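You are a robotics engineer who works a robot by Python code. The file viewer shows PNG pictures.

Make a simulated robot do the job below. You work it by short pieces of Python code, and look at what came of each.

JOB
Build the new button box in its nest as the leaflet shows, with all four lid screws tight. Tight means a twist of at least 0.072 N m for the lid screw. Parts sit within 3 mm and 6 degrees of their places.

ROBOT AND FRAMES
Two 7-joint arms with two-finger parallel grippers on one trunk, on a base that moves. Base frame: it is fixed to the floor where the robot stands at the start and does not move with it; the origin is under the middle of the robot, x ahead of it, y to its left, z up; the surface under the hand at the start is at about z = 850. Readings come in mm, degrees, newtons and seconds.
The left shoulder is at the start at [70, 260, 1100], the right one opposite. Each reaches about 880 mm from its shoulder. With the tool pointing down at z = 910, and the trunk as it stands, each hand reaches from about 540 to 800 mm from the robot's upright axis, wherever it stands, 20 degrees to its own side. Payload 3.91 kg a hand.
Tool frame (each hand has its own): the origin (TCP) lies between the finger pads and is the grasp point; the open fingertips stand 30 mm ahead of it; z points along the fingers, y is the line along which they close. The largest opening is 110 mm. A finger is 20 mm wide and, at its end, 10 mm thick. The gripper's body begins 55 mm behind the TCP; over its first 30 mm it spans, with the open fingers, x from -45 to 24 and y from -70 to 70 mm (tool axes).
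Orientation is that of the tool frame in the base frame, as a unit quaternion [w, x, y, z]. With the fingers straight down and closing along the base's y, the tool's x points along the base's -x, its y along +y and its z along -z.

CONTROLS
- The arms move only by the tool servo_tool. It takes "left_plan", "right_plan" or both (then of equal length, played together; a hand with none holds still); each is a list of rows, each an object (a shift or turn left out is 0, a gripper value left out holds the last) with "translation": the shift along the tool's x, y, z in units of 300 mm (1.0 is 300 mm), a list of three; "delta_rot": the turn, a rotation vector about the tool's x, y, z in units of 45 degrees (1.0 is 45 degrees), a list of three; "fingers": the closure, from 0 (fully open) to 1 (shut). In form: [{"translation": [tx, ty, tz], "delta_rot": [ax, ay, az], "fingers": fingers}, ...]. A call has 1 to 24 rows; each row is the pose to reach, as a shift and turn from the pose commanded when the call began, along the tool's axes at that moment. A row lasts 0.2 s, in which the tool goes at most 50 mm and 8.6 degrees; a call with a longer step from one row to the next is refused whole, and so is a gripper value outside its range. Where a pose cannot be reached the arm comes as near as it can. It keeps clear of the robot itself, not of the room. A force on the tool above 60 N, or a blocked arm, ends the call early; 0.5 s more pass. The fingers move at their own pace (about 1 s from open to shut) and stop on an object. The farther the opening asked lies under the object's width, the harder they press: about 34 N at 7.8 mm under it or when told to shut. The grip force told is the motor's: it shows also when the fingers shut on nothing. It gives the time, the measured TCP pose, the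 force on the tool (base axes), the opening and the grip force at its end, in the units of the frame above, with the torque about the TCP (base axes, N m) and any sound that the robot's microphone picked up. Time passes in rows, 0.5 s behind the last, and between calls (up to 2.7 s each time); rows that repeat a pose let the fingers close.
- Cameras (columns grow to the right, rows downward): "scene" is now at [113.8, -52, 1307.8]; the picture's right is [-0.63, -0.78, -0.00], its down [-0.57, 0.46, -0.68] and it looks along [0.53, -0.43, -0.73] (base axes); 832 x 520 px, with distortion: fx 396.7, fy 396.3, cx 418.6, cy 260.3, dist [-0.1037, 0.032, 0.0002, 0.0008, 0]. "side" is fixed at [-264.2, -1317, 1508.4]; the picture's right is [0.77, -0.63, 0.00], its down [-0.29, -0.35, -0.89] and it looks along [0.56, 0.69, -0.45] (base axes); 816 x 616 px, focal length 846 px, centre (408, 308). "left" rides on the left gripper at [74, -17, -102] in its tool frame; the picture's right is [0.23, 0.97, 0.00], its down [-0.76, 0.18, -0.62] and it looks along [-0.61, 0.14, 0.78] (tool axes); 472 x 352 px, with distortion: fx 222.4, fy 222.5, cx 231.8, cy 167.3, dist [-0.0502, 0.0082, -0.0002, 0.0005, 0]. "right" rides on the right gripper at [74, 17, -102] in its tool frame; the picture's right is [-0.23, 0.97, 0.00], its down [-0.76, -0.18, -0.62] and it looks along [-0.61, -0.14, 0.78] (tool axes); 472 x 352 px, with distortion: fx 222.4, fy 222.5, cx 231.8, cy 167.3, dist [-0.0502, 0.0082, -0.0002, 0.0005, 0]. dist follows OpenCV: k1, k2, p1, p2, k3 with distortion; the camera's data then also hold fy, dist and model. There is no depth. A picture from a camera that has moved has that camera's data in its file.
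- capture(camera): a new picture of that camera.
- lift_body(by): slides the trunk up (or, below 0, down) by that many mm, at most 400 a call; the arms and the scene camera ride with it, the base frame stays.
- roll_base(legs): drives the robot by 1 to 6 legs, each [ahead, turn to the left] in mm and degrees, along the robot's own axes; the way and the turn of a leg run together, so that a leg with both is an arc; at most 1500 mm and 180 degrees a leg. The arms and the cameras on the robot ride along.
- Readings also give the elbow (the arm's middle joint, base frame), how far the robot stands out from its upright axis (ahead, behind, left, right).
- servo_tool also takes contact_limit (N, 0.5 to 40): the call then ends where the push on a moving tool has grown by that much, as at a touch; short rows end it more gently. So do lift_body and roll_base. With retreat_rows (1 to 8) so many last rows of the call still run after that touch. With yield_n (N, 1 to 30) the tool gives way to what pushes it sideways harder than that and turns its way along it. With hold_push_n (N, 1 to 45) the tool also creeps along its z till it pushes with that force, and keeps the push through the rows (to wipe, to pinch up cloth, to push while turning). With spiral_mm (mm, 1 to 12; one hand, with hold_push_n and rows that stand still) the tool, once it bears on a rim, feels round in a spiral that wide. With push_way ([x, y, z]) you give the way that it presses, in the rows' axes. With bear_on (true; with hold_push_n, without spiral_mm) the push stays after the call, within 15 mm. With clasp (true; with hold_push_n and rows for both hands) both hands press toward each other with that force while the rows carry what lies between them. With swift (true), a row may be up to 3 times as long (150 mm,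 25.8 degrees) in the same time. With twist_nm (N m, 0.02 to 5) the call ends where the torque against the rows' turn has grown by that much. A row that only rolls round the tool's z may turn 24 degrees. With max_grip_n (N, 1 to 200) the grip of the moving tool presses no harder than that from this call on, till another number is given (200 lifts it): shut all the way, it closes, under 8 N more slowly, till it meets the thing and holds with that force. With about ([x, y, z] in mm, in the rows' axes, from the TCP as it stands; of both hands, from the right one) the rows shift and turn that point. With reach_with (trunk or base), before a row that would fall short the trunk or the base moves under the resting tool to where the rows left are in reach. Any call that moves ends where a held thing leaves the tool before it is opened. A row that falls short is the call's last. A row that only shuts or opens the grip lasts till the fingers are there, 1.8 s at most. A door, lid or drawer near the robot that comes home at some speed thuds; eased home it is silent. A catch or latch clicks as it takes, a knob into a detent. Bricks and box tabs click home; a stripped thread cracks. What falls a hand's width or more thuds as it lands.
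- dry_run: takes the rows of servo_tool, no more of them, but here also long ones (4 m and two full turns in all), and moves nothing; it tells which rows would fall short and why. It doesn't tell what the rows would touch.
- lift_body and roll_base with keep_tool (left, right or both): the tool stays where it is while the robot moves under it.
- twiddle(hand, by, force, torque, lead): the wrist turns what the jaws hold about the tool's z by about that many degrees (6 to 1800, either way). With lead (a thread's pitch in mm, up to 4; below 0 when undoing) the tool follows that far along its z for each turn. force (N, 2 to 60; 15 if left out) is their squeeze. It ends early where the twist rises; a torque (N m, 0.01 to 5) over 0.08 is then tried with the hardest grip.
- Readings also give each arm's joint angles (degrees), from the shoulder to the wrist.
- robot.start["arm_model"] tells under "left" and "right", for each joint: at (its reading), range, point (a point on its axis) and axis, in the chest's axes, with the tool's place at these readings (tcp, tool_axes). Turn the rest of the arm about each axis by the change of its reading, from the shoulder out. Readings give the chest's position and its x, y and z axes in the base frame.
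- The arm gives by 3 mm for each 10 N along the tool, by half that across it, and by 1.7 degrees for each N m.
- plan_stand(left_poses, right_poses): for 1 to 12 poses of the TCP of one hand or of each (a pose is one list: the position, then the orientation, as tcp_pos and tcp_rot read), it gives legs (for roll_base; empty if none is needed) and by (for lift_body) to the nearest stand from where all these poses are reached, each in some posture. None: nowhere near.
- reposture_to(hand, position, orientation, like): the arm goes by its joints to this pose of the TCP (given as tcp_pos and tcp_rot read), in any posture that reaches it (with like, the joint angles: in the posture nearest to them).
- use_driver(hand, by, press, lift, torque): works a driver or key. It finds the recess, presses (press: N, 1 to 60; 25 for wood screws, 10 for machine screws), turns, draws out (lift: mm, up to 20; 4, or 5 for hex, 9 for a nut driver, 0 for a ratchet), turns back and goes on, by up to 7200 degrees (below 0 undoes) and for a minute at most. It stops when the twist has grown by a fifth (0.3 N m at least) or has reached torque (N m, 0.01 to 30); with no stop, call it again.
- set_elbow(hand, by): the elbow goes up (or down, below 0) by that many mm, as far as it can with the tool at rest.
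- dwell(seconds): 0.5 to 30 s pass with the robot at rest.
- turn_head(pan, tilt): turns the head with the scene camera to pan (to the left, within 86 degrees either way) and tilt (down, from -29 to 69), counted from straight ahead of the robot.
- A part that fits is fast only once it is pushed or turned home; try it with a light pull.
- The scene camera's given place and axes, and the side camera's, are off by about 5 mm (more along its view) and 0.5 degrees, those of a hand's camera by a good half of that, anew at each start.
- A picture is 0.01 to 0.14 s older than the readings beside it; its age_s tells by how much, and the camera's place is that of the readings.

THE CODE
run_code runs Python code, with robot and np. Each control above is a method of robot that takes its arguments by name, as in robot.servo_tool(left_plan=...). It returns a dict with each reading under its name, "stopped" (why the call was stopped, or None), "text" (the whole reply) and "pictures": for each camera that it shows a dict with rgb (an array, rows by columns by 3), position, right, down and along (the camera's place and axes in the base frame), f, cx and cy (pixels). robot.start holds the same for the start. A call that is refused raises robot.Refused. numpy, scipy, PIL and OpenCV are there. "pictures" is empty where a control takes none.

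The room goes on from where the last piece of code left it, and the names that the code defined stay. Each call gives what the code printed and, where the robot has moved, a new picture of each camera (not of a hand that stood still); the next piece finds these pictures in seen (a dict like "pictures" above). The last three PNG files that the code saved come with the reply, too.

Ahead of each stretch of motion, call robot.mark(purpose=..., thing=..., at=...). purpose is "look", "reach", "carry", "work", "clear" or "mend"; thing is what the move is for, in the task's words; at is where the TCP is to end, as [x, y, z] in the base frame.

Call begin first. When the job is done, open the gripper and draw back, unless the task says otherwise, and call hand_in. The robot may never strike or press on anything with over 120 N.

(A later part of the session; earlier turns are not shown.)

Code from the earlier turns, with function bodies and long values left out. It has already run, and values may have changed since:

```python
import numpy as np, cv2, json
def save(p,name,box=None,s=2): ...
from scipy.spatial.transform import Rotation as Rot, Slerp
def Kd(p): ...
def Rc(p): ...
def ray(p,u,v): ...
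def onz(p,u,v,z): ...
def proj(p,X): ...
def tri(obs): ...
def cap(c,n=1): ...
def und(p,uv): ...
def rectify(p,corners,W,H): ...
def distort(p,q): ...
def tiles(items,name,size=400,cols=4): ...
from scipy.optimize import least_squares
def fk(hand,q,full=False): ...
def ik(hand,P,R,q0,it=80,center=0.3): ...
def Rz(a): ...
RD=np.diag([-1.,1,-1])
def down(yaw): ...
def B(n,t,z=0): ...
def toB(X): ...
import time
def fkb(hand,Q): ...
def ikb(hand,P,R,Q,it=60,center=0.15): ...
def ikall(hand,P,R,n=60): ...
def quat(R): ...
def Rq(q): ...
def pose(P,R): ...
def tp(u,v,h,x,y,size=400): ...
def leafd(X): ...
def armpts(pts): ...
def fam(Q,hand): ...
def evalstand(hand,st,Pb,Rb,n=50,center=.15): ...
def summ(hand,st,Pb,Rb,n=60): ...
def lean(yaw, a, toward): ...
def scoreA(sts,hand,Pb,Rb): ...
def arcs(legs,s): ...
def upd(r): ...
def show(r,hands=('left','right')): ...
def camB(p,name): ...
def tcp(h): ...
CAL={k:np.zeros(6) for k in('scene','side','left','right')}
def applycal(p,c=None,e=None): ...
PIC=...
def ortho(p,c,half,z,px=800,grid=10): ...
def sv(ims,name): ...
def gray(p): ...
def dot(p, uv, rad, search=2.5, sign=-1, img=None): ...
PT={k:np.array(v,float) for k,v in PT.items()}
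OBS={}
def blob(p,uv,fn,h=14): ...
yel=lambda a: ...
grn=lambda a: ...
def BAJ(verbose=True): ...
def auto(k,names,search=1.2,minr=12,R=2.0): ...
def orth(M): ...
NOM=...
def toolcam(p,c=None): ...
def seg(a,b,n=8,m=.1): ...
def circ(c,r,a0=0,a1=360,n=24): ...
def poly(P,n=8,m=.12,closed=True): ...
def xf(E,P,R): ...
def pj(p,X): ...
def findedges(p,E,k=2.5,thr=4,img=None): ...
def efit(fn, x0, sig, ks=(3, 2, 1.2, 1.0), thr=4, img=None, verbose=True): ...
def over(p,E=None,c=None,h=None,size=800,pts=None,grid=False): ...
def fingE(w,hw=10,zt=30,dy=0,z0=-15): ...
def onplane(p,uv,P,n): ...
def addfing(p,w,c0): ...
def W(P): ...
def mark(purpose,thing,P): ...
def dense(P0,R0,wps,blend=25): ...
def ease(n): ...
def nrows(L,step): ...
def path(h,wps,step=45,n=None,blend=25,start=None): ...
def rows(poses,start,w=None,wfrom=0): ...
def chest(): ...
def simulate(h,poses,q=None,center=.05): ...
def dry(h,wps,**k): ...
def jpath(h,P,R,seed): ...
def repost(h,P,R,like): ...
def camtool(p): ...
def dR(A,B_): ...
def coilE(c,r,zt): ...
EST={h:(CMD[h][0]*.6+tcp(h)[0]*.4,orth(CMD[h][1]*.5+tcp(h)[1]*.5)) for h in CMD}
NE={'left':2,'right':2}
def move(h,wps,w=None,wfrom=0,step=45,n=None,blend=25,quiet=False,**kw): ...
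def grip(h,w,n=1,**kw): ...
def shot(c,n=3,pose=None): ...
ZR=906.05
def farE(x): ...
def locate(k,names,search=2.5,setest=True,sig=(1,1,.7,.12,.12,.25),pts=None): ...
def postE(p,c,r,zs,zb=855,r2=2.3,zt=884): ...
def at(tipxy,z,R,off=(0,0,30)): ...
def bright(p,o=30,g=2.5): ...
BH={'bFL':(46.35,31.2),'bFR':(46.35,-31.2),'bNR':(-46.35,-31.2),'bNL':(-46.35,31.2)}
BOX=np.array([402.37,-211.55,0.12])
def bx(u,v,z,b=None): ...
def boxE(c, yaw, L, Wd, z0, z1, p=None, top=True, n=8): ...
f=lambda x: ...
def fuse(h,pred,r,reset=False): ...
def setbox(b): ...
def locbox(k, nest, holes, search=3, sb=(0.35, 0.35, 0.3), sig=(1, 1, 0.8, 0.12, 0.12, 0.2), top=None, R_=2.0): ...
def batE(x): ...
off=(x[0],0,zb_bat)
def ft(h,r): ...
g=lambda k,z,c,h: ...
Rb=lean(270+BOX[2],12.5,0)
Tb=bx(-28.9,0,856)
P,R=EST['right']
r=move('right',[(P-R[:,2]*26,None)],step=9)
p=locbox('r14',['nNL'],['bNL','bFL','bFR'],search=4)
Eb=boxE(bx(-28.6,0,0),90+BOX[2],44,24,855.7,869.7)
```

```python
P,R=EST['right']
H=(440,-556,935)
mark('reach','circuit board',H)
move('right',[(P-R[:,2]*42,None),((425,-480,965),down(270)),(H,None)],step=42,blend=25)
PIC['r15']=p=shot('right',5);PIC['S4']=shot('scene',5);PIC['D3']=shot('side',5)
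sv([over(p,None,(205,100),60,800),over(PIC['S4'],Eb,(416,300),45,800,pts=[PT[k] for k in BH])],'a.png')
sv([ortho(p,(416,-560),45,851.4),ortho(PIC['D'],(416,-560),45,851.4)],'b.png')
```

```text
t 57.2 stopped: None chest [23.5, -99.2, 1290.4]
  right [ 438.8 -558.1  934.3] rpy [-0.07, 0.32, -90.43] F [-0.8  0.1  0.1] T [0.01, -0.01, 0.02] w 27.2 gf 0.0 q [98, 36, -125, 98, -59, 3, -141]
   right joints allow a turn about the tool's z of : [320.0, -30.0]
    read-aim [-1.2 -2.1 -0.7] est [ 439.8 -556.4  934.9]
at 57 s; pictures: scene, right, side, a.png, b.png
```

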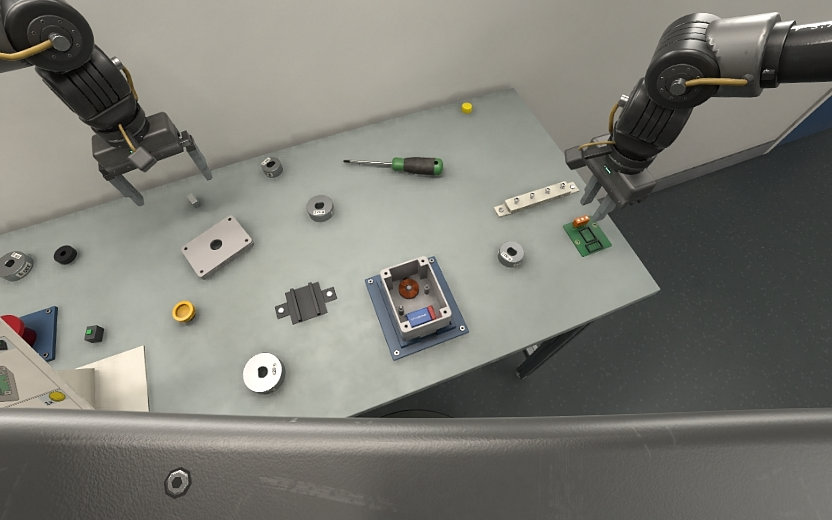

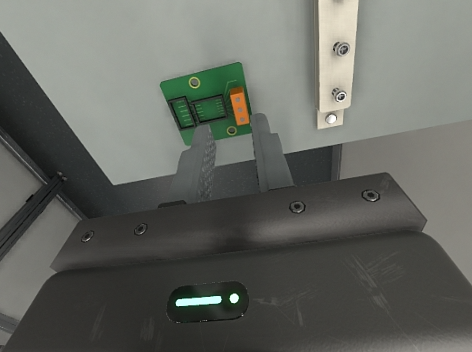

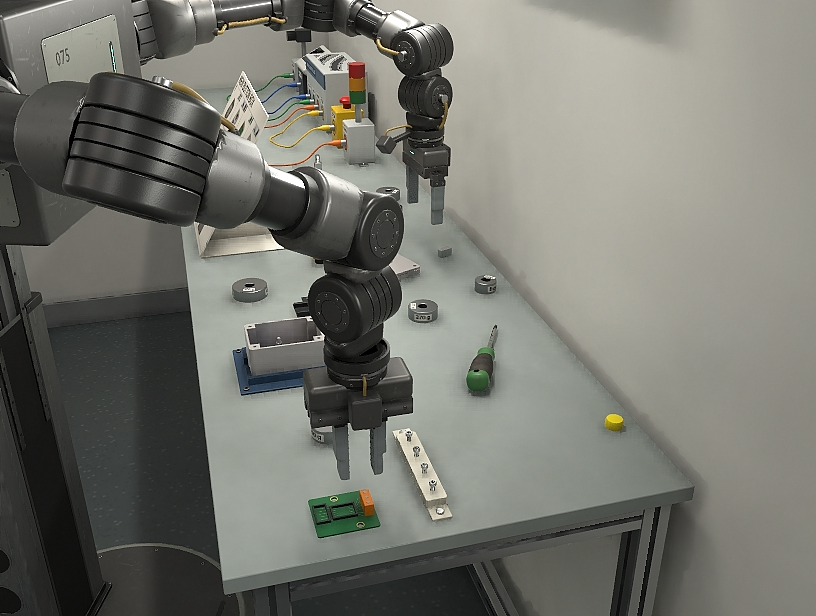

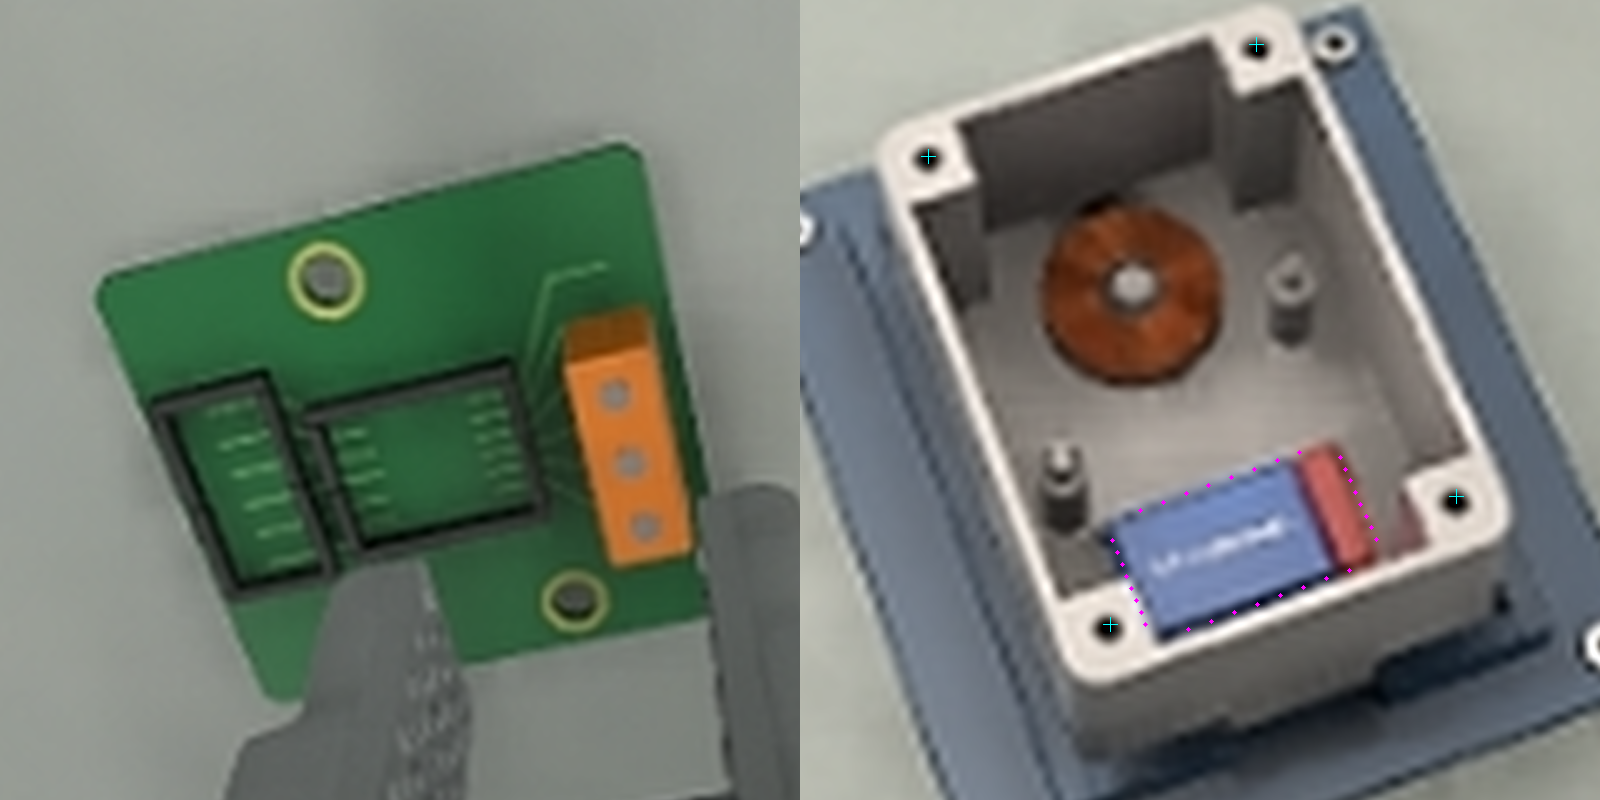

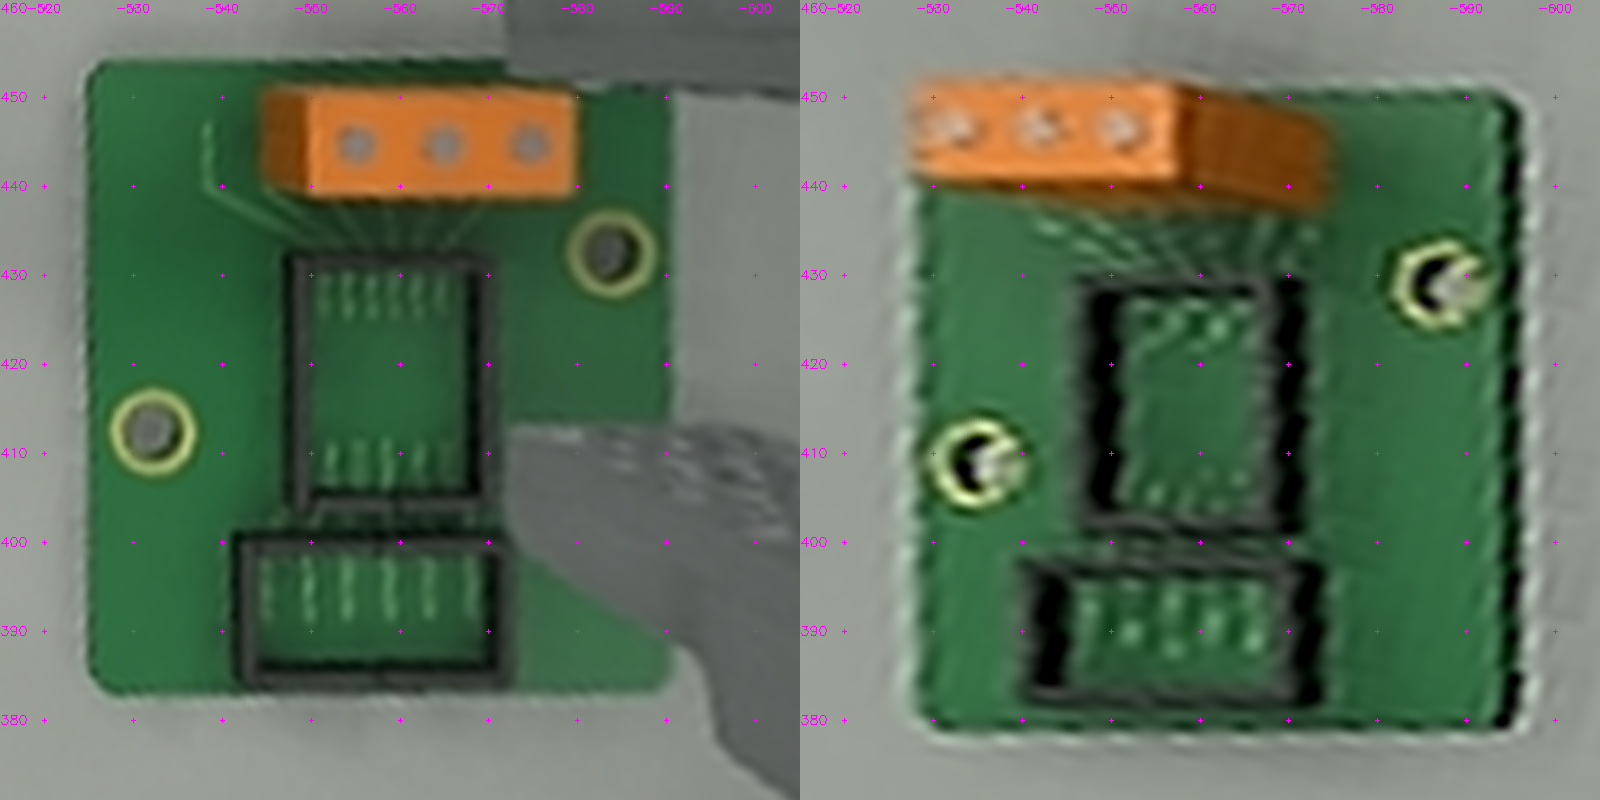

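```python
def handmask(p,w,held=None,grow=3):
    tc=toolcam(p);m=np.zeros(p['rgb'].shape[:2],np.uint8)
    def hull(X): cv2.fillConvexPoly(m,cv2.convexHull(np.round(pj(tc,X)).astype(np.int32)),1)
    for s in(1,-1):
        hull([[x,s*(w/2+y),z] for x in(-10.5,10.5) for y in(0,10) for z in(30,0)]);hull([[x,s*(w/2+y),z] for x in(-10.5,10.5) for y in(0,15) for z in(1,-50)])
    hull([[14,y,z] for y in(-64,0,64) for z in(-50,-90,-130)])
    if held is not None: hull([[x,y,z] for x in held[0] for y in held[1] for z in held[2]])
    return cv2.dilate(m,np.ones((2*grow+1,)*2,np.uint8))>0
def vis(p,E,m):
    uv=np.round(pj(p,E[:,:3])).astype(int);H_,W_=m.shape
    ok=(uv[:,0]>3)&(uv[:,0]<W_-4)&(uv[:,1]>3)&(uv[:,1]<H_-4)
    ok[ok]=~m[uv[ok,1],uv[ok,0]];return ok
def rimE(g):
    hu,hv,hr,bu,bv,iu,ou,iv,ov=g;L=[]
    for a in(1,-1):
        L+=[seg([a*iu,-22,0],[a*iu,22,0],6),seg([a*ou,-30,0],[a*ou,30,0],6),seg([-37,a*iv,0],[37,a*iv,0],8),seg([-45,a*ov,0],[45,a*ov,0],8)]
        for s in(1,-1): L+=[circ([a*hu,s*hv,0],hr,n=10),seg([a*bu,s*26,0],[a*bu,s*36,0],3,.2),seg([a*40,s*bv,0],[a*51,s*bv,0],3,.2)]
    return np.vstack(L)
NN=['nNL','nNR','nFL','nFR']
def nestE(x): return np.vstack([circ(bx(a*x[4],s*x[5],x[3],x[:3]),r_,n=12) for a,s in((-1,1),(-1,-1),(1,1),(1,-1)) for r_ in(x[6],)])
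def boxhull(p):
    m=np.zeros(p['rgb'].shape[:2],np.uint8);cv2.fillConvexPoly(m,cv2.convexHull(np.round(pj(p,[bx(a*55,s*40,z) for a in(1,-1) for s in(1,-1) for z in(854,ZR)])).astype(np.int32)),1);return cv2.dilate(m,np.ones((5,5),np.uint8))>0
hc=((-18,18),(-17,17),(23,32));hb=((-23,23),(-12,12),(20,35))
use={'r2':(0,None),'r4':(0,hc),'r5':(0,hc),'r6':(1,hc),'r7':(2,None),'r8':(2,None),'r9':(2,hb),'r10':(2,hb),'r11':(3,hb),'r12':(4,hb),'r14':(5,None)}
KS=list(use);INTR=np.zeros(4)
def mk(k,c,e,intr):
    p=dict(PIC[k]);P,R=p['tcp'];h=p['name'];Pn=P+e[:3];Rn=Rot.from_rotvec(np.radians(e[3:])).as_matrix()@R
    p['tcp']=(Pn,Rn);p['raw']=(Pn+Rn@NOM[h][0],Rn@NOM[h][1]);p['f']=222.4+intr[0];p['fy']=222.5+intr[0];p['cx']=231.8+intr[1];p['cy']=167.3+intr[2]
    p['dist']=np.array([-0.0502+intr[3],0.0082,-0.0002,0.0005,0]);p['e']=np.zeros(6);return applycal(p,c,np.zeros(6))
x0=np.r_[CAL['right'],np.zeros(4),[46.35,31.2,2.25,38.8,24.6,51.7,54.7,37.3,40],[402.1,-211.65,0,855.6,66.1,56.1,4.4],[9.6,0],np.tile([402.2,-211.3,0],6),np.zeros(6*len(KS))]
sg=np.r_[[3,3,3,.4,.4,.4],[1.5,1.5,1.5,.01],[.5]*9,[.5,.5,.2,.7,.3,.3,.5],[.3,.15],np.tile([.6,.6,.5],6),np.tile([1,1,1,.15,.15,.2],len(KS))]
VM={}
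def model(x):
    out=[]
    for i,k in enumerate(KS):
        p=mk(k,x[:6],x[46+6*i:52+6*i],x[6:10]);b=x[28+3*use[k][0]:31+3*use[k][0]]
        E1=xf(rimE(x[10:19]),np.array([b[0],b[1],ZR]),Rz(b[2]));E2=nestE(x[19:26])
        if k not in VM: m=handmask(p,p['w'],use[k][1]);VM[k]=np.r_[vis(p,E1,m),vis(p,E2,m|boxhull(p))]
        out.append((p,np.vstack([E1,E2])[VM[k]]))
    for k in('r1','r2'): out.append((toolcam(mk(k,x[:6],np.zeros(6),x[6:10]),x[:6]),fingE(109.9,x[26],30,x[27])))
    return out
t0=time.time();xg=efit(model,x0,sg,ks=(1.8,1.0),verbose=False);print(time.time()-t0)
np.set_printoptions(precision=2)
print('cal',xg[:6],CAL['right'],'intr',xg[6:10].round(4).tolist(),'\ngeom',xg[10:19],'\nnest',xg[19:26],xg[26:28],'\nbox',xg[28:46].reshape(-1,3))
for i,k in enumerate(KS):
    p,E=model(xg)[i];u,nn,ok=findedges(p,E,1.0);rr=((pj(p,E[:,:3])-u)*nn).sum(1)[ok];print(k,xg[46+6*i:52+6*i],p['tcp'][0],len(rr),rr.std().round(2))
M_=model(xg);sv([over(*M_[4]),over(*M_[8])],'a.png')
```

```text
17.699612855911255
cal [ 0.32  1.73 -2.63  0.09  0.05 -0.22] [ 0.41  2.5  -2.74  0.21 -0.1  -0.18] intr [-0.5727, 0.4128, -0.7612, 0.001] 
geom [46.32 31.21  2.38 39.06 24.57 52.05 54.83 37.11 39.97] 
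nest [ 402.49 -211.58    0.08  855.1    65.95   55.99    3.81] [9.57 0.08] 
box [[ 402.41 -211.57    0.08]
 [ 402.29 -211.25   -0.03]
 [ 402.13 -211.32   -0.2 ]
 [ 401.81 -211.35   -0.19]
 [ 401.87 -211.39   -0.2 ]
 [ 401.63 -211.26   -0.14]]
r2 [-0.25  0.52  0.65 -0.    0.03  0.15] [ 548.48 -241.45  985.25] 68 0.28
r4 [-0.15 -0.26 -0.46  0.15 -0.14 -0.04] [ 427.37 -212.05  951.41] 94 0.25
r5 [ 0.36  0.1   0.17  0.11  0.13 -0.01] [ 430.82 -212.03  907.35] 55 0.24
r6 [ 0.14  0.29  0.14 -0.03 -0.03 -0.01] [ 430.97 -210.88  888.24] 46 0.23
r7 [ 0.36 -0.12 -0.32  0.09 -0.02  0.03] [ 411.46 -216.95  959.41] 96 0.17
r8 [ 0.08  0.54 -0.32 -0.   -0.1   0.07] [ 341.61 -331.08  884.33] 35 0.22
r9 [ 0.36  0.3   0.12 -0.08 -0.1   0.04] [ 378.22 -210.87  951.6 ] 97 0.21
r10 [ 0.49  0.    0.36 -0.12 -0.09  0.22] [ 378.45 -209.24  915.31] 91 0.21
r11 [ 0.04 -0.23  0.35 -0.02  0.03 -0.09] [ 378.42 -210.53  898.24] 72 0.21
r12 [-0.14 -0.18  0.41  0.08 -0.06 -0.22] [ 381.22 -210.15  896.71] 71 0.3
r14 [-0.15 -0.26  0.06 -0.04 -0.22 -0.15] [ 386.41 -210.14  921.1 ] 104 0.25
at 57 s; pictures: a.png
```

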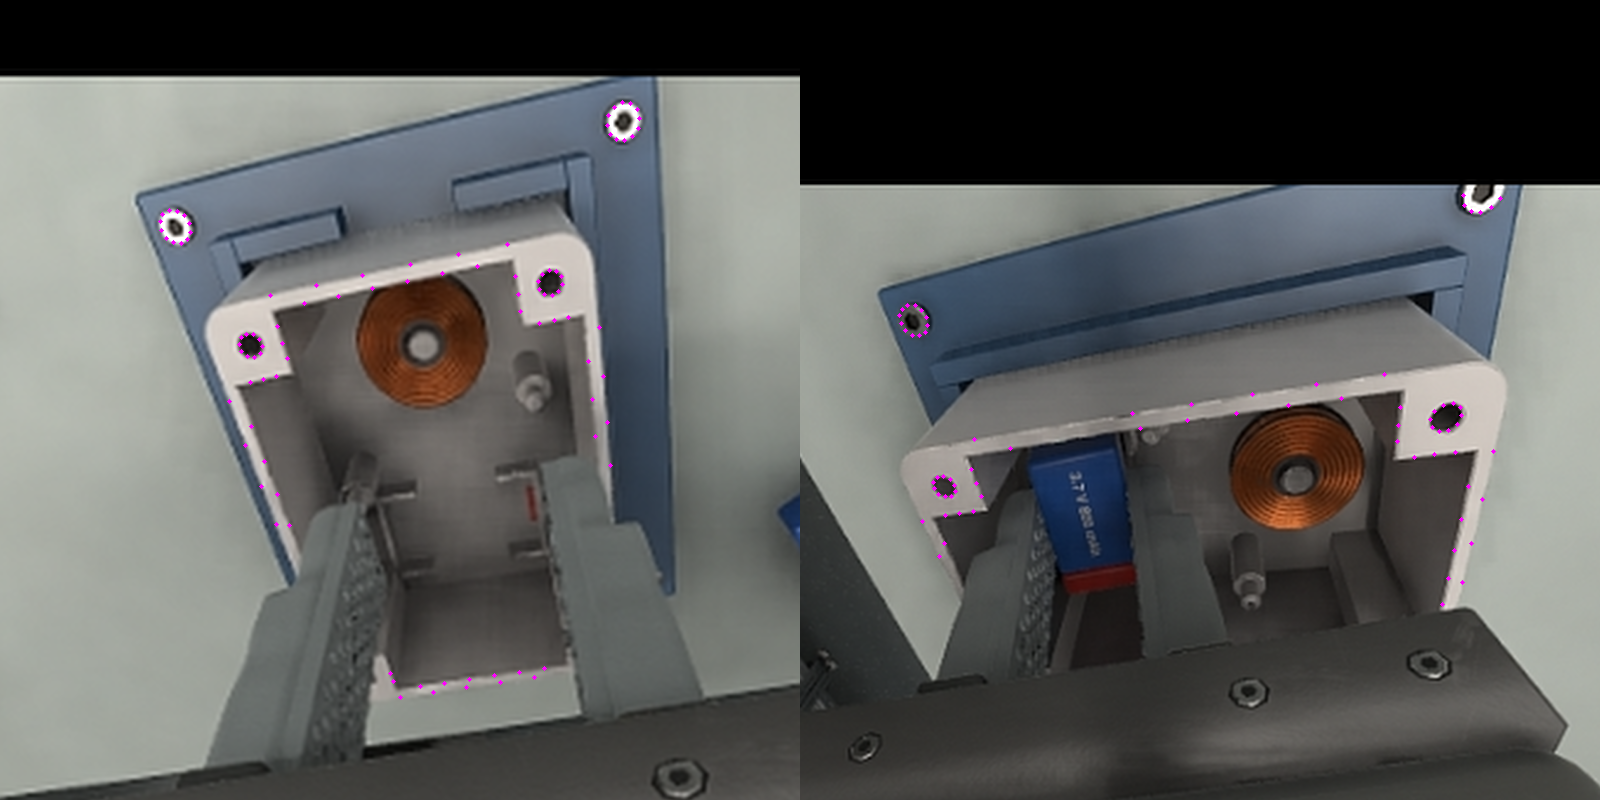

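```python
CAL['right']=xg[:6].copy();INT={'right':xg[6:10].copy(),'left':np.zeros(4)};GEO=xg[10:19].copy();NEST=xg[19:26].copy();setbox(xg[43:46]+[.1,0,0])
def fixint(p):
    h=p['name'];i=INT[h];p['f']=222.4+i[0];p['fy']=222.5+i[0];p['cx']=231.8+i[1];p['cy']=167.3+i[2];p['dist']=np.array([-0.0502+i[3],0.0082,-0.0002,0.0005,0]);return applycal(p)
for i,k in enumerate(KS): PIC[k]=M_[i][0]
_shot=shot
def shot(c,n=3,pose=None):
    p=_shot(c,n,pose)
    if c=='side': p['e']=PIC['D']['e'];applycal(p)
    return fixint(p) if c in INT else p
def moved(p,e):
    q=dict(p);P,R=p['tcp'];h=p['name'];Pn=P+e[:3];Rn=Rot.from_rotvec(np.radians(e[3:6])).as_matrix()@R
    q['tcp']=(Pn,Rn);q['raw']=(Pn+Rn@NOM[h][0],Rn@NOM[h][1]);q['e']=np.zeros(6);return applycal(q)
def rpy(R): return Rot.from_matrix(R@RD).as_euler('xyz',degrees=True)
def locE(k,held=None,sb=(.3,.3,.25),sig=(1,1,1,.12,.12,.2),ks=(3,1.8,1),extra=None):
    p=PIC[k];m=handmask(p,p['w'],held);E1=rimE(GEO);E2=nestE(NEST)
    if extra is not None: E1=np.vstack([E1,extra])
    E1=E1[vis(p,xf(E1,bx(0,0,ZR),Rz(BOX[2])),m)];E2=E2[vis(p,E2,m|boxhull(p))]
    fn=lambda x:[(moved(p,x),np.vstack([xf(E1,bx(0,0,ZR,BOX+x[6:]),Rz(BOX[2]+x[8])),E2]))]
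    x=efit(fn,np.zeros(9),np.r_[sig,sb],ks=ks);q,E=fn(x)[0];q['E']=E;PIC[k]=q;setbox(BOX+x[6:]);h=p['name'];EST[h]=q['tcp'];NE[h]=5
    print('   tcp',q['tcp'][0],'rpy',rpy(q['tcp'][1]),'BOX',BOX);return q
p=fixint(PIC['r15'])
def pcbE(r=4.7): return np.vstack([circ([-6,26,0],r,n=16),circ([14,-26,0],r,n=16),poly([[36,33,0],[36,-33,0],[-36,-33,0],[-36,33,0]],8)])
E0=pcbE();E0=E0[vis(p,xf(E0,np.array([418.35,-557.8,851.4]),np.eye(3)),handmask(p,p['w']))]
xp=efit(lambda x:[(p,xf(E0,x[:3],Rz(x[3])))],[418.35,-557.8,851.4,0],[2,2,.7,2],ks=(2,1))
Ep=lambda y:xf(boxE((y[0],y[1]),0,y[2],y[3],0,y[4],[3]),xp[:3],Rz(xp[3]))
yt=efit(lambda y:[(p,Ep(y))],[26.5,0,11,28,14],[1,1,1,1,3],ks=(2,1))
G=xp[:3]+Rz(xp[3])@np.array([yt[0],0,34.6]);print(G)
mark('reach','circuit board',G)
move('right',[(G+[0,0,18],down(270+xp[3])),(G,None)],w=21,step=14,blend=8)
PIC['r16']=p=shot('right');sv([over(p,np.vstack([xf(pcbE(),xp[:3],Rz(xp[3])),Ep(yt)]))],'a.png')
```

```text
fit [418.33, -558.3, 850.86, 0.38] sd [0.09, 0.13, 0.32, 0.15] n [(56, 57)] med px 0.19
fit [27.56, -0.41, 11.25, 27.79, 15.29] sd [0.07, 0.14, 0.14, 0.17, 0.37] n [(40, 40)] med px 0.08
[ 445.9  -558.12  885.46]
t 58.7 stopped: None chest [23.3, -99.1, 1290.4]
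  right [ 443.93 -559.29  886.  ] rpy [-0.19, 0.13, -89.76] F [ 1.21 -0.02  3.5 ] T [-0.08, 0.02, 0.04] w 20.7 gf 0.1 q [92, 34, -126, 92, -56, 1, -144]
   right joints allow a turn about the tool's z of : [320.0, -30.0]
    read-aim [-1.96 -1.17  0.54] est [ 445.9  -558.12  885.46]
at 59 s; pictures: scene, right, side, a.png
```

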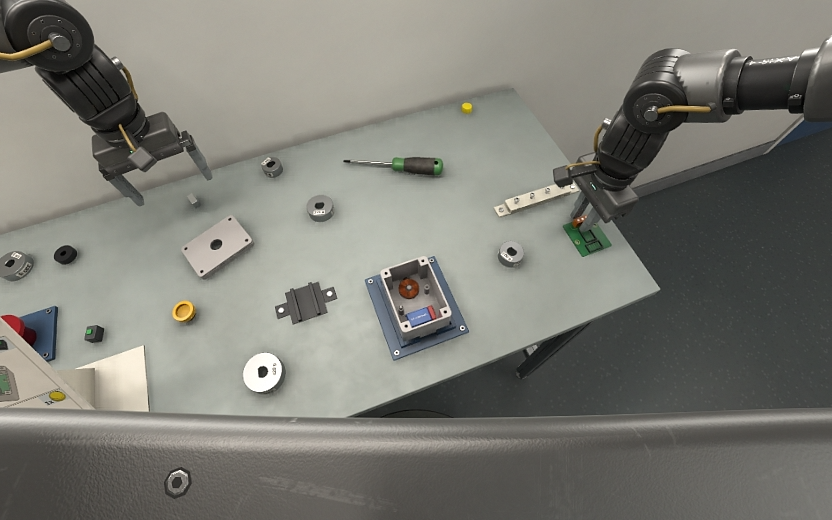

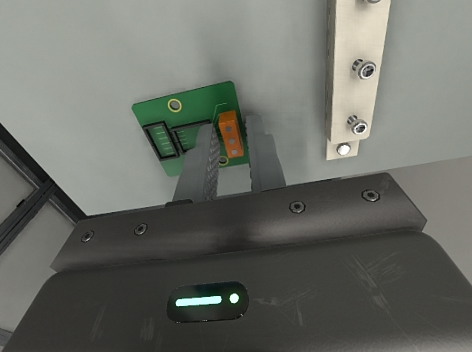

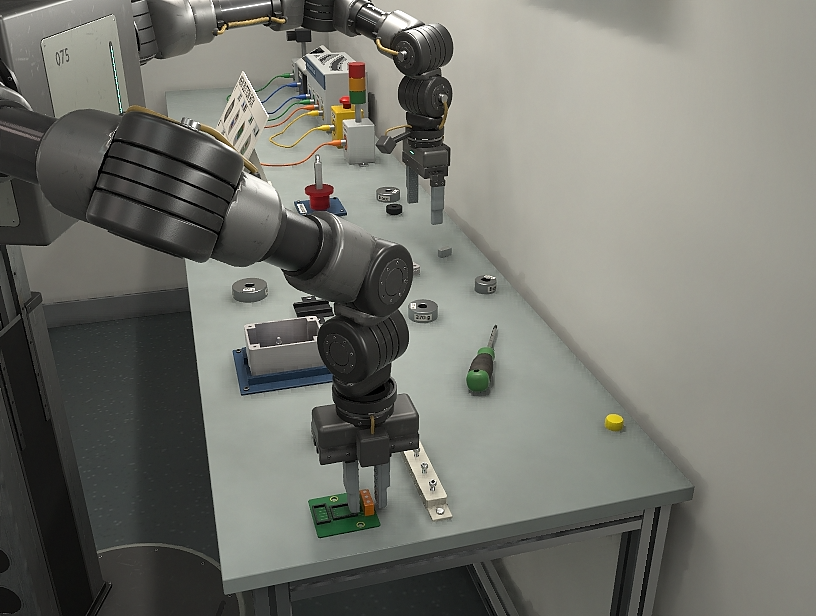

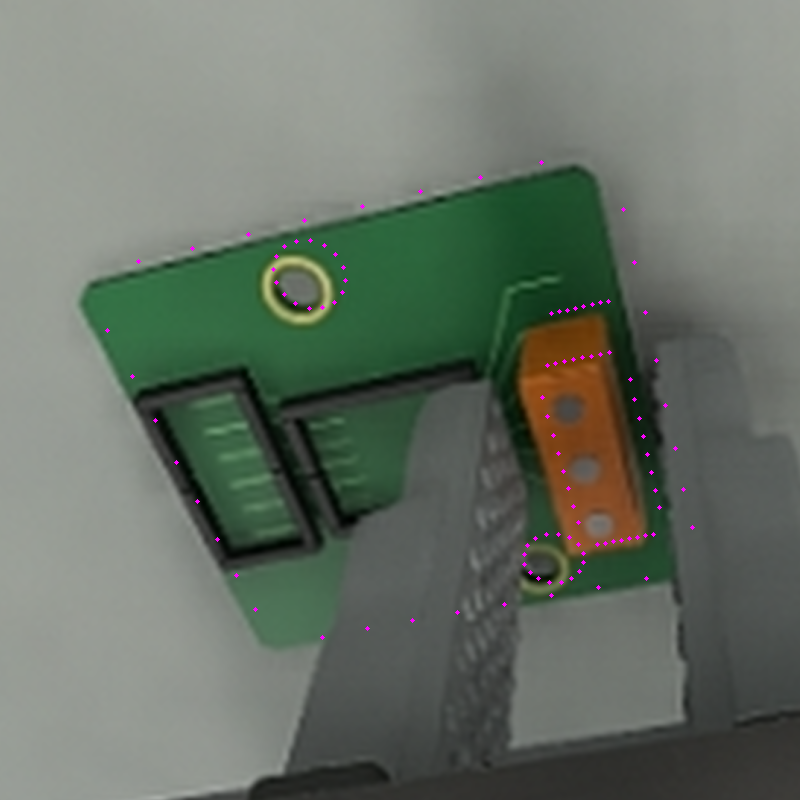

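```python
P,R=EST['right']
move('right',[(P+[0,0,2.4],None)],n=1,quiet=True)
grip('right',0,max_grip_n=30)
P,R=EST['right'];zpcb=P[2]-851.4
H=bx(27.5,0,916+zpcb)
mark('carry','circuit board',H)
move('right',[(P+[0,0,45],None),(P+[0,90,80],None),(H+[0,-10,14],down(270+BOX[2])),(H,None)],step=36,blend=35)
PIC['r17']=p=shot('right',5);tc=toolcam(p)
RT=down(270).T
def pcbT(x): return x[:3],Rot.from_rotvec(np.radians(x[3:6])).as_matrix()@RT
x0=np.array([0,-27.5,zpcb,0,0,0]);E0=pcbE();E0=E0[vis(tc,xf(E0,*pcbT(x0)),handmask(p,p['w'],((-14,14),(-6,6),(20,36)),2))]
xh=efit(lambda x:[(tc,xf(E0,*pcbT(x)))],x0,[2,2,.7,.4,.4,1],ks=(3,2,1))
hp=((-34,34),(-64,9),(zpcb-1,zpcb+2))
p=locE('r17',hp,ks=(4,3,1.8,1))
sv([over(p,np.vstack([p['E'],xf(xf(E0,*pcbT(xh)),*p['tcp'])]),size=1000)],'a.png')
```

```text
t 60.6 stopped: None chest [23.3, -99.5, 1289.9]
  right [ 444.19 -560.38  887.2 ] rpy [-0.19, 0.13, -89.86] F [0.18 0.08 0.1 ] T [0.01, -0.02, 0.03] w 9.8 gf 26.2 q [93, 34, -127, 92, -55, 2, -143]
   left_mean force : [0.16, -0.26, -0.24]
   right_mean force : [0.06, -0.14, -0.14]
   right joints allow a turn about the tool's z of : [320.0, -30.0]
t 63.7 stopped: None chest [23.3, -99.6, 1290.7]
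  right [ 430.26 -214.46  953.3 ] rpy [-0.25, 0.03, -90.52] F [ 0.25 -0.33 -0.7 ] T [0.0, -0.02, -0.01] w 9.8 gf 26.3 q [95, -5, -112, 108, -66, -2, -90]
   right joints allow a turn about the tool's z of : [260.0, -90.0]
    read-aim [ 1.03 -3.14  1.04] est [ 429.44 -211.95  952.47]
fit [0.17, -27.37, 36.45, -0.34, -0.2, -0.33] sd [0.15, 0.15, 0.36, 0.36, 0.33, 0.22] n [(35, 37)] med px 0.21
fit [0.18, -0.55, 0.87, 0.06, 0.12, 0.77, 0.55, 1.06, 0.94] sd [0.28, 0.22, 0.21, 0.11, 0.14, 0.07, 0.19, 0.16, 0.09] n [(94, 105)] med px 0.16
   tcp [ 429.62 -212.5   953.34] rpy [ -0.17   0.06 -89.44] BOX [ 402.28 -210.2     0.81]
at 64 s; pictures: scene, right, side, a.png
```

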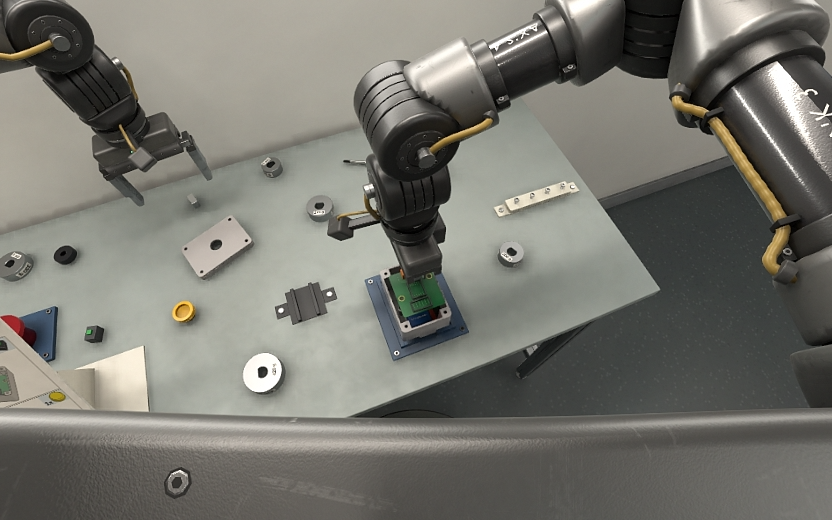

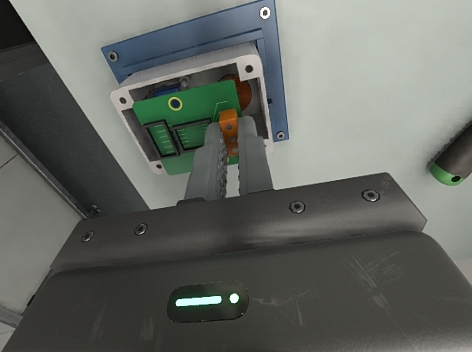

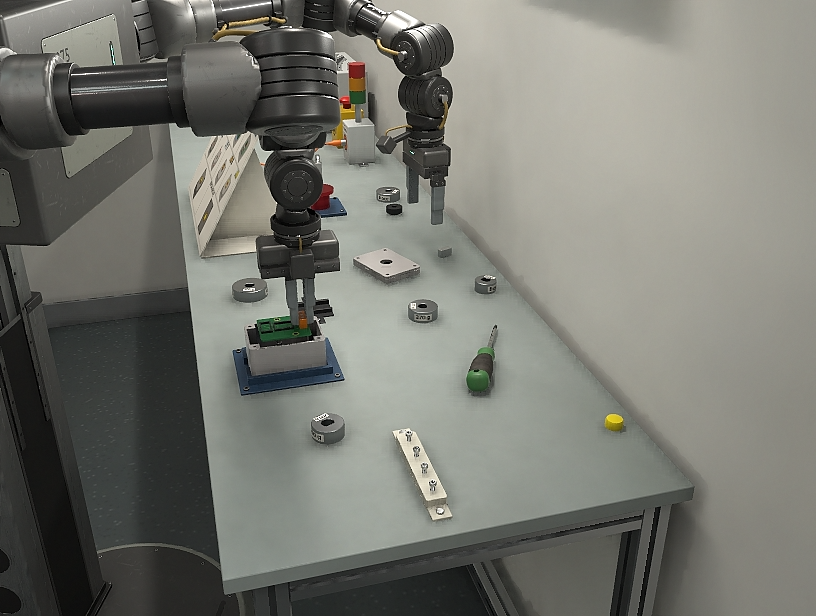

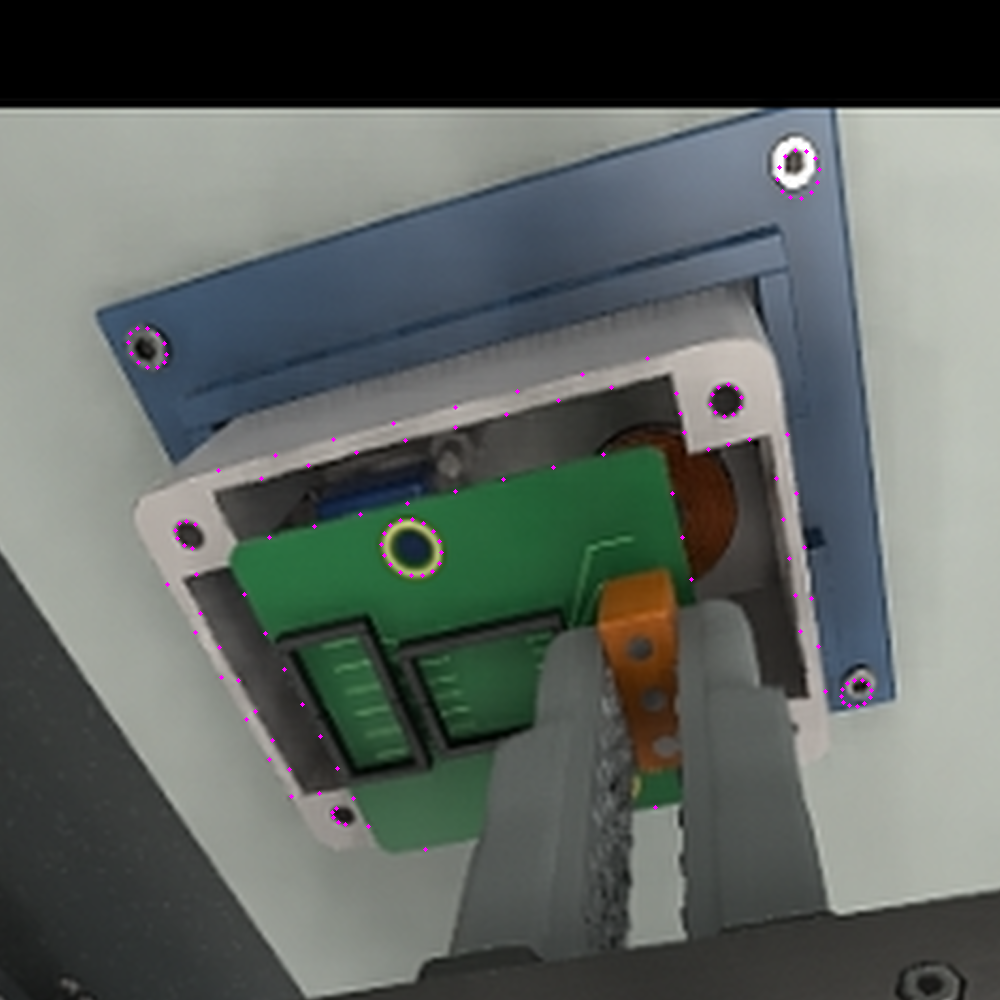

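```python
for n_,(a,s) in zip(NN,((-1,1),(-1,-1),(1,1),(1,-1))): PT[n_]=bx(a*NEST[4],s*NEST[5],NEST[3],NEST[:3])
_locE=locE
def locE(k,held=None,search=4.5,**kw):
    p=PIC[k];m=handmask(p,p['w'],held,5);mb=m|boxhull(p)
    ns=[n for n in BH if vis(p,PT[n][None],m)[0]]+[n for n in NN if vis(p,PT[n][None],mb)[0]]
    auto(k,ns,search);ns=[n for n in ns if (k,n) in OBS]
    s=least_squares(lambda x:np.r_[((pj(moved(p,x),[PT[n] for n in ns])-np.array([OBS[k,n] for n in ns]))/.4).ravel(),x/np.array([1.5,1.5,1,.12,.12,.3])],np.zeros(6),loss='soft_l1')
    print('  pre',s.x,ns);PIC[k]=moved(p,s.x)
    for n in ns: OBS.pop((k,n))
    return _locE(k,held,ks=(1.3,1),**kw)
setbox([401.73,-211.26,-0.14]);PIC['r17']=moved(PIC['r17'],np.array([-.5,-1,0,0,0,-.9]))
p=locE('r17',hp)
def place(Pobj,Robj,Ph,Rh):
    R=Robj@Rh.T;return np.array(Pobj)-R@Ph,R
Ph,Rh=pcbT(xh*[1,1,1,.5,.5,1])
a=place(bx(0,0,912),Rz(BOX[2]),Ph,Rh);b=place(bx(0,0,889),Rz(BOX[2]),Ph,Rh)
mark('carry','circuit board',b[0]-[0,0,12])
move('right',[a,b],step=9,blend=2)
PIC['r18']=shot('right',5);p=locE('r18',hp)
P,R=EST['right'];print('pcb',P+R@Ph,rpy(R@Rh@RD))
sv([over(p,np.vstack([p['E'],xf(xf(E0,*pcbT(xh)),*p['tcp'])]),size=800),over(p,None,(178,100),16,800,pts=[bx(-6,26,z) for z in(875,884,889)])],'a.png')
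```

```text
pre [-0.13 -0.57 -0.37  0.03 -0.08 -0.03] ['bFL', 'nNL', 'nFL', 'nFR']
fit [0.12, 0.11, 0.55, -0.02, 0.02, 0.07, 0.11, -0.01, 0.08] sd [0.19, 0.18, 0.16, 0.1, 0.1, 0.06, 0.12, 0.13, 0.08] n [(102, 105)] med px 0.12
   tcp [ 429.11 -213.97  953.53] rpy [ -0.11   0.08 -90.3 ] BOX [ 401.84 -211.27   -0.06]
t 65.0 stopped: None chest [23.5, -99.4, 1290.7]
  right [ 430.06 -212.48  924.  ] rpy [-0.25, 0.03, -90.52] F [-0.31 -0.79  0.1 ] T [0.0, 0.0, 0.02] w 9.8 gf 26.8 q [92, -6, -115, 105, -65, -4, -91]
   right joints allow a turn about the tool's z of : [260.0, -90.0]
    read-aim [ 0.74 -0.79 -1.37] est [ 429.46 -211.85  925.09]
  pre [-0.5   0.86 -0.59  0.07 -0.04  0.11] ['bFL', 'bNR', 'bNL', 'nNL', 'nFL', 'nFR']
fit [0.08, 0.2, 0.33, -0.05, -0.05, 0.06, 0.04, -0.12, 0.06] sd [0.15, 0.12, 0.14, 0.09, 0.1, 0.05, 0.13, 0.12, 0.07] n [(101, 108)] med px 0.17
   tcp [ 429.04 -210.79  924.83] rpy [ -0.1    0.11 -90.24] BOX [ 401.88 -211.39   -0.  ]
pcb [ 401.61 -210.44  888.43] [ 0.01 -0.07  0.09]
at 65 s; pictures: scene, right, side, a.png
```

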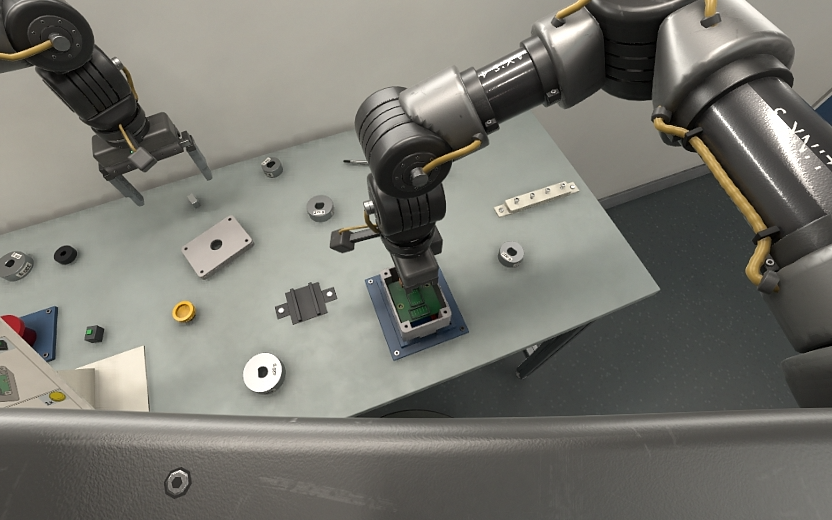

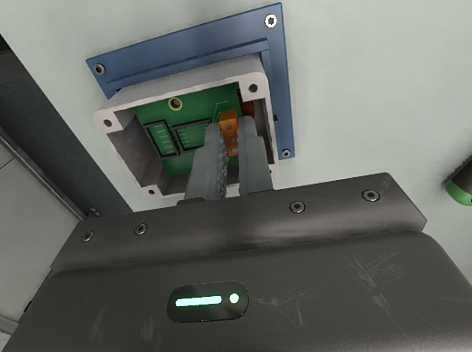

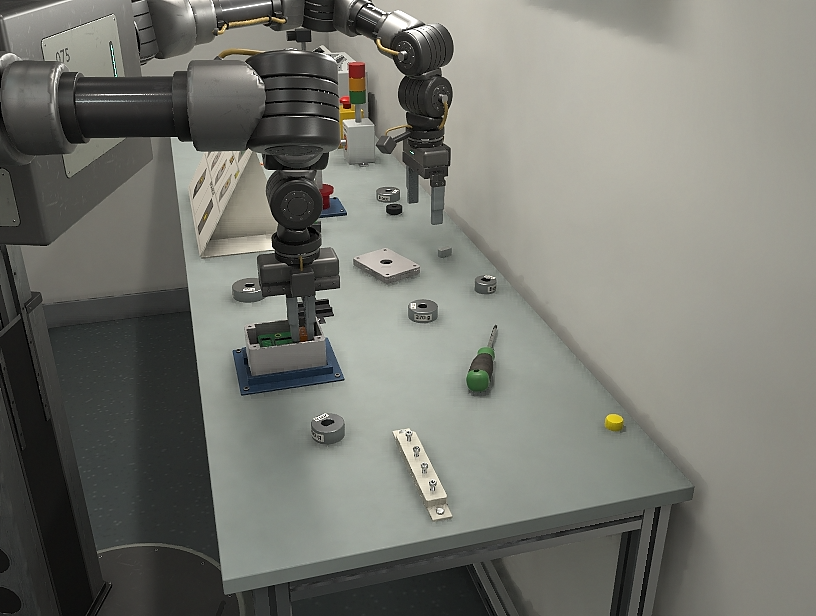

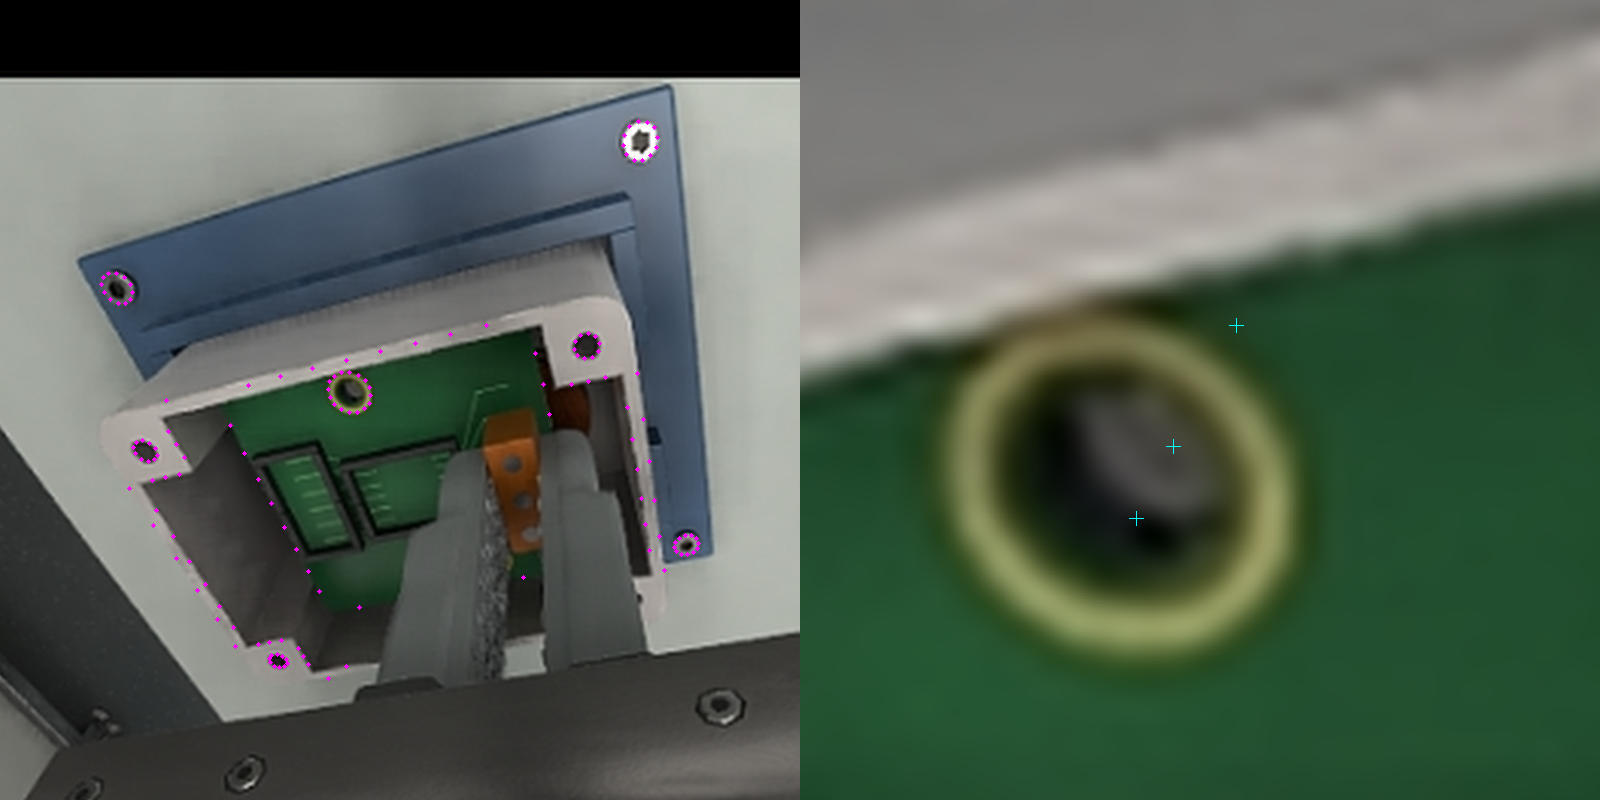

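```python
a=place(bx(0,0,887),Rz(BOX[2]),Ph,Rh);b=place(bx(0,0,873),Rz(BOX[2]),Ph,Rh)
r=move('right',[a,b],step=2.5,blend=.5,contact_limit=3.5)
PIC['r19']=shot('right',5);p=locE('r19',hp);tc=toolcam(p)
P,R=EST['right'];print('pcb',P+R@Ph,rpy(R@Rh@RD))
sv([over(p,np.vstack([p['E'],xf(xf(E0,*pcbT(xh)),*p['tcp'])]),size=800),over(shot('scene'),None,(416,300),40,800)],'a.png')
```

```text
t 66.9 stopped: stopped in row 7 (right hand): the force on the tool changed by as much as was asked; the commanded pose now lies on the row's line, as far along as the tool got chest [23.4, -99.4, 1290.6]
  right [ 430.49 -212.73  915.1 ] rpy [-0.25, 0.03, -90.43] F [-0.69 -0.41 -0.3 ] T [-0.01, -0.02, 0.01] w 9.8 gf 26.8 q [91, -6, -116, 104, -65, -5, -92]
   right joints allow a turn about the tool's z of : [260.0, -90.0]
   stopped in row 7 (right hand) : the force on the tool changed by as much as was asked; the commanded pose now lies on the row's line, as far along as the tool got
    read-aim [ 1.13 -0.95  5.73] est [ 430.49 -212.73  915.1 ]
miss r19 nFL [2.25 3.88] 106
  pre [-1.08  1.62 -0.12  0.11 -0.01  0.07] ['bFL', 'bNR', 'bNL', 'nNL', 'nFR']
fit [0.0, 0.57, 0.3, 0.03, -0.06, 0.15, -0.14, 0.23, 0.13] sd [0.13, 0.1, 0.13, 0.08, 0.09, 0.05, 0.12, 0.11, 0.07] n [(102, 110)] med px 0.14
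   tcp [ 429.41 -210.54  915.28] rpy [ -0.19   0.17 -90.21] BOX [ 401.74 -211.17    0.13]
pcb [ 401.92 -210.16  878.92] [0.07 0.02 0.12]
at 67 s; pictures: scene, right, side, a.png
```

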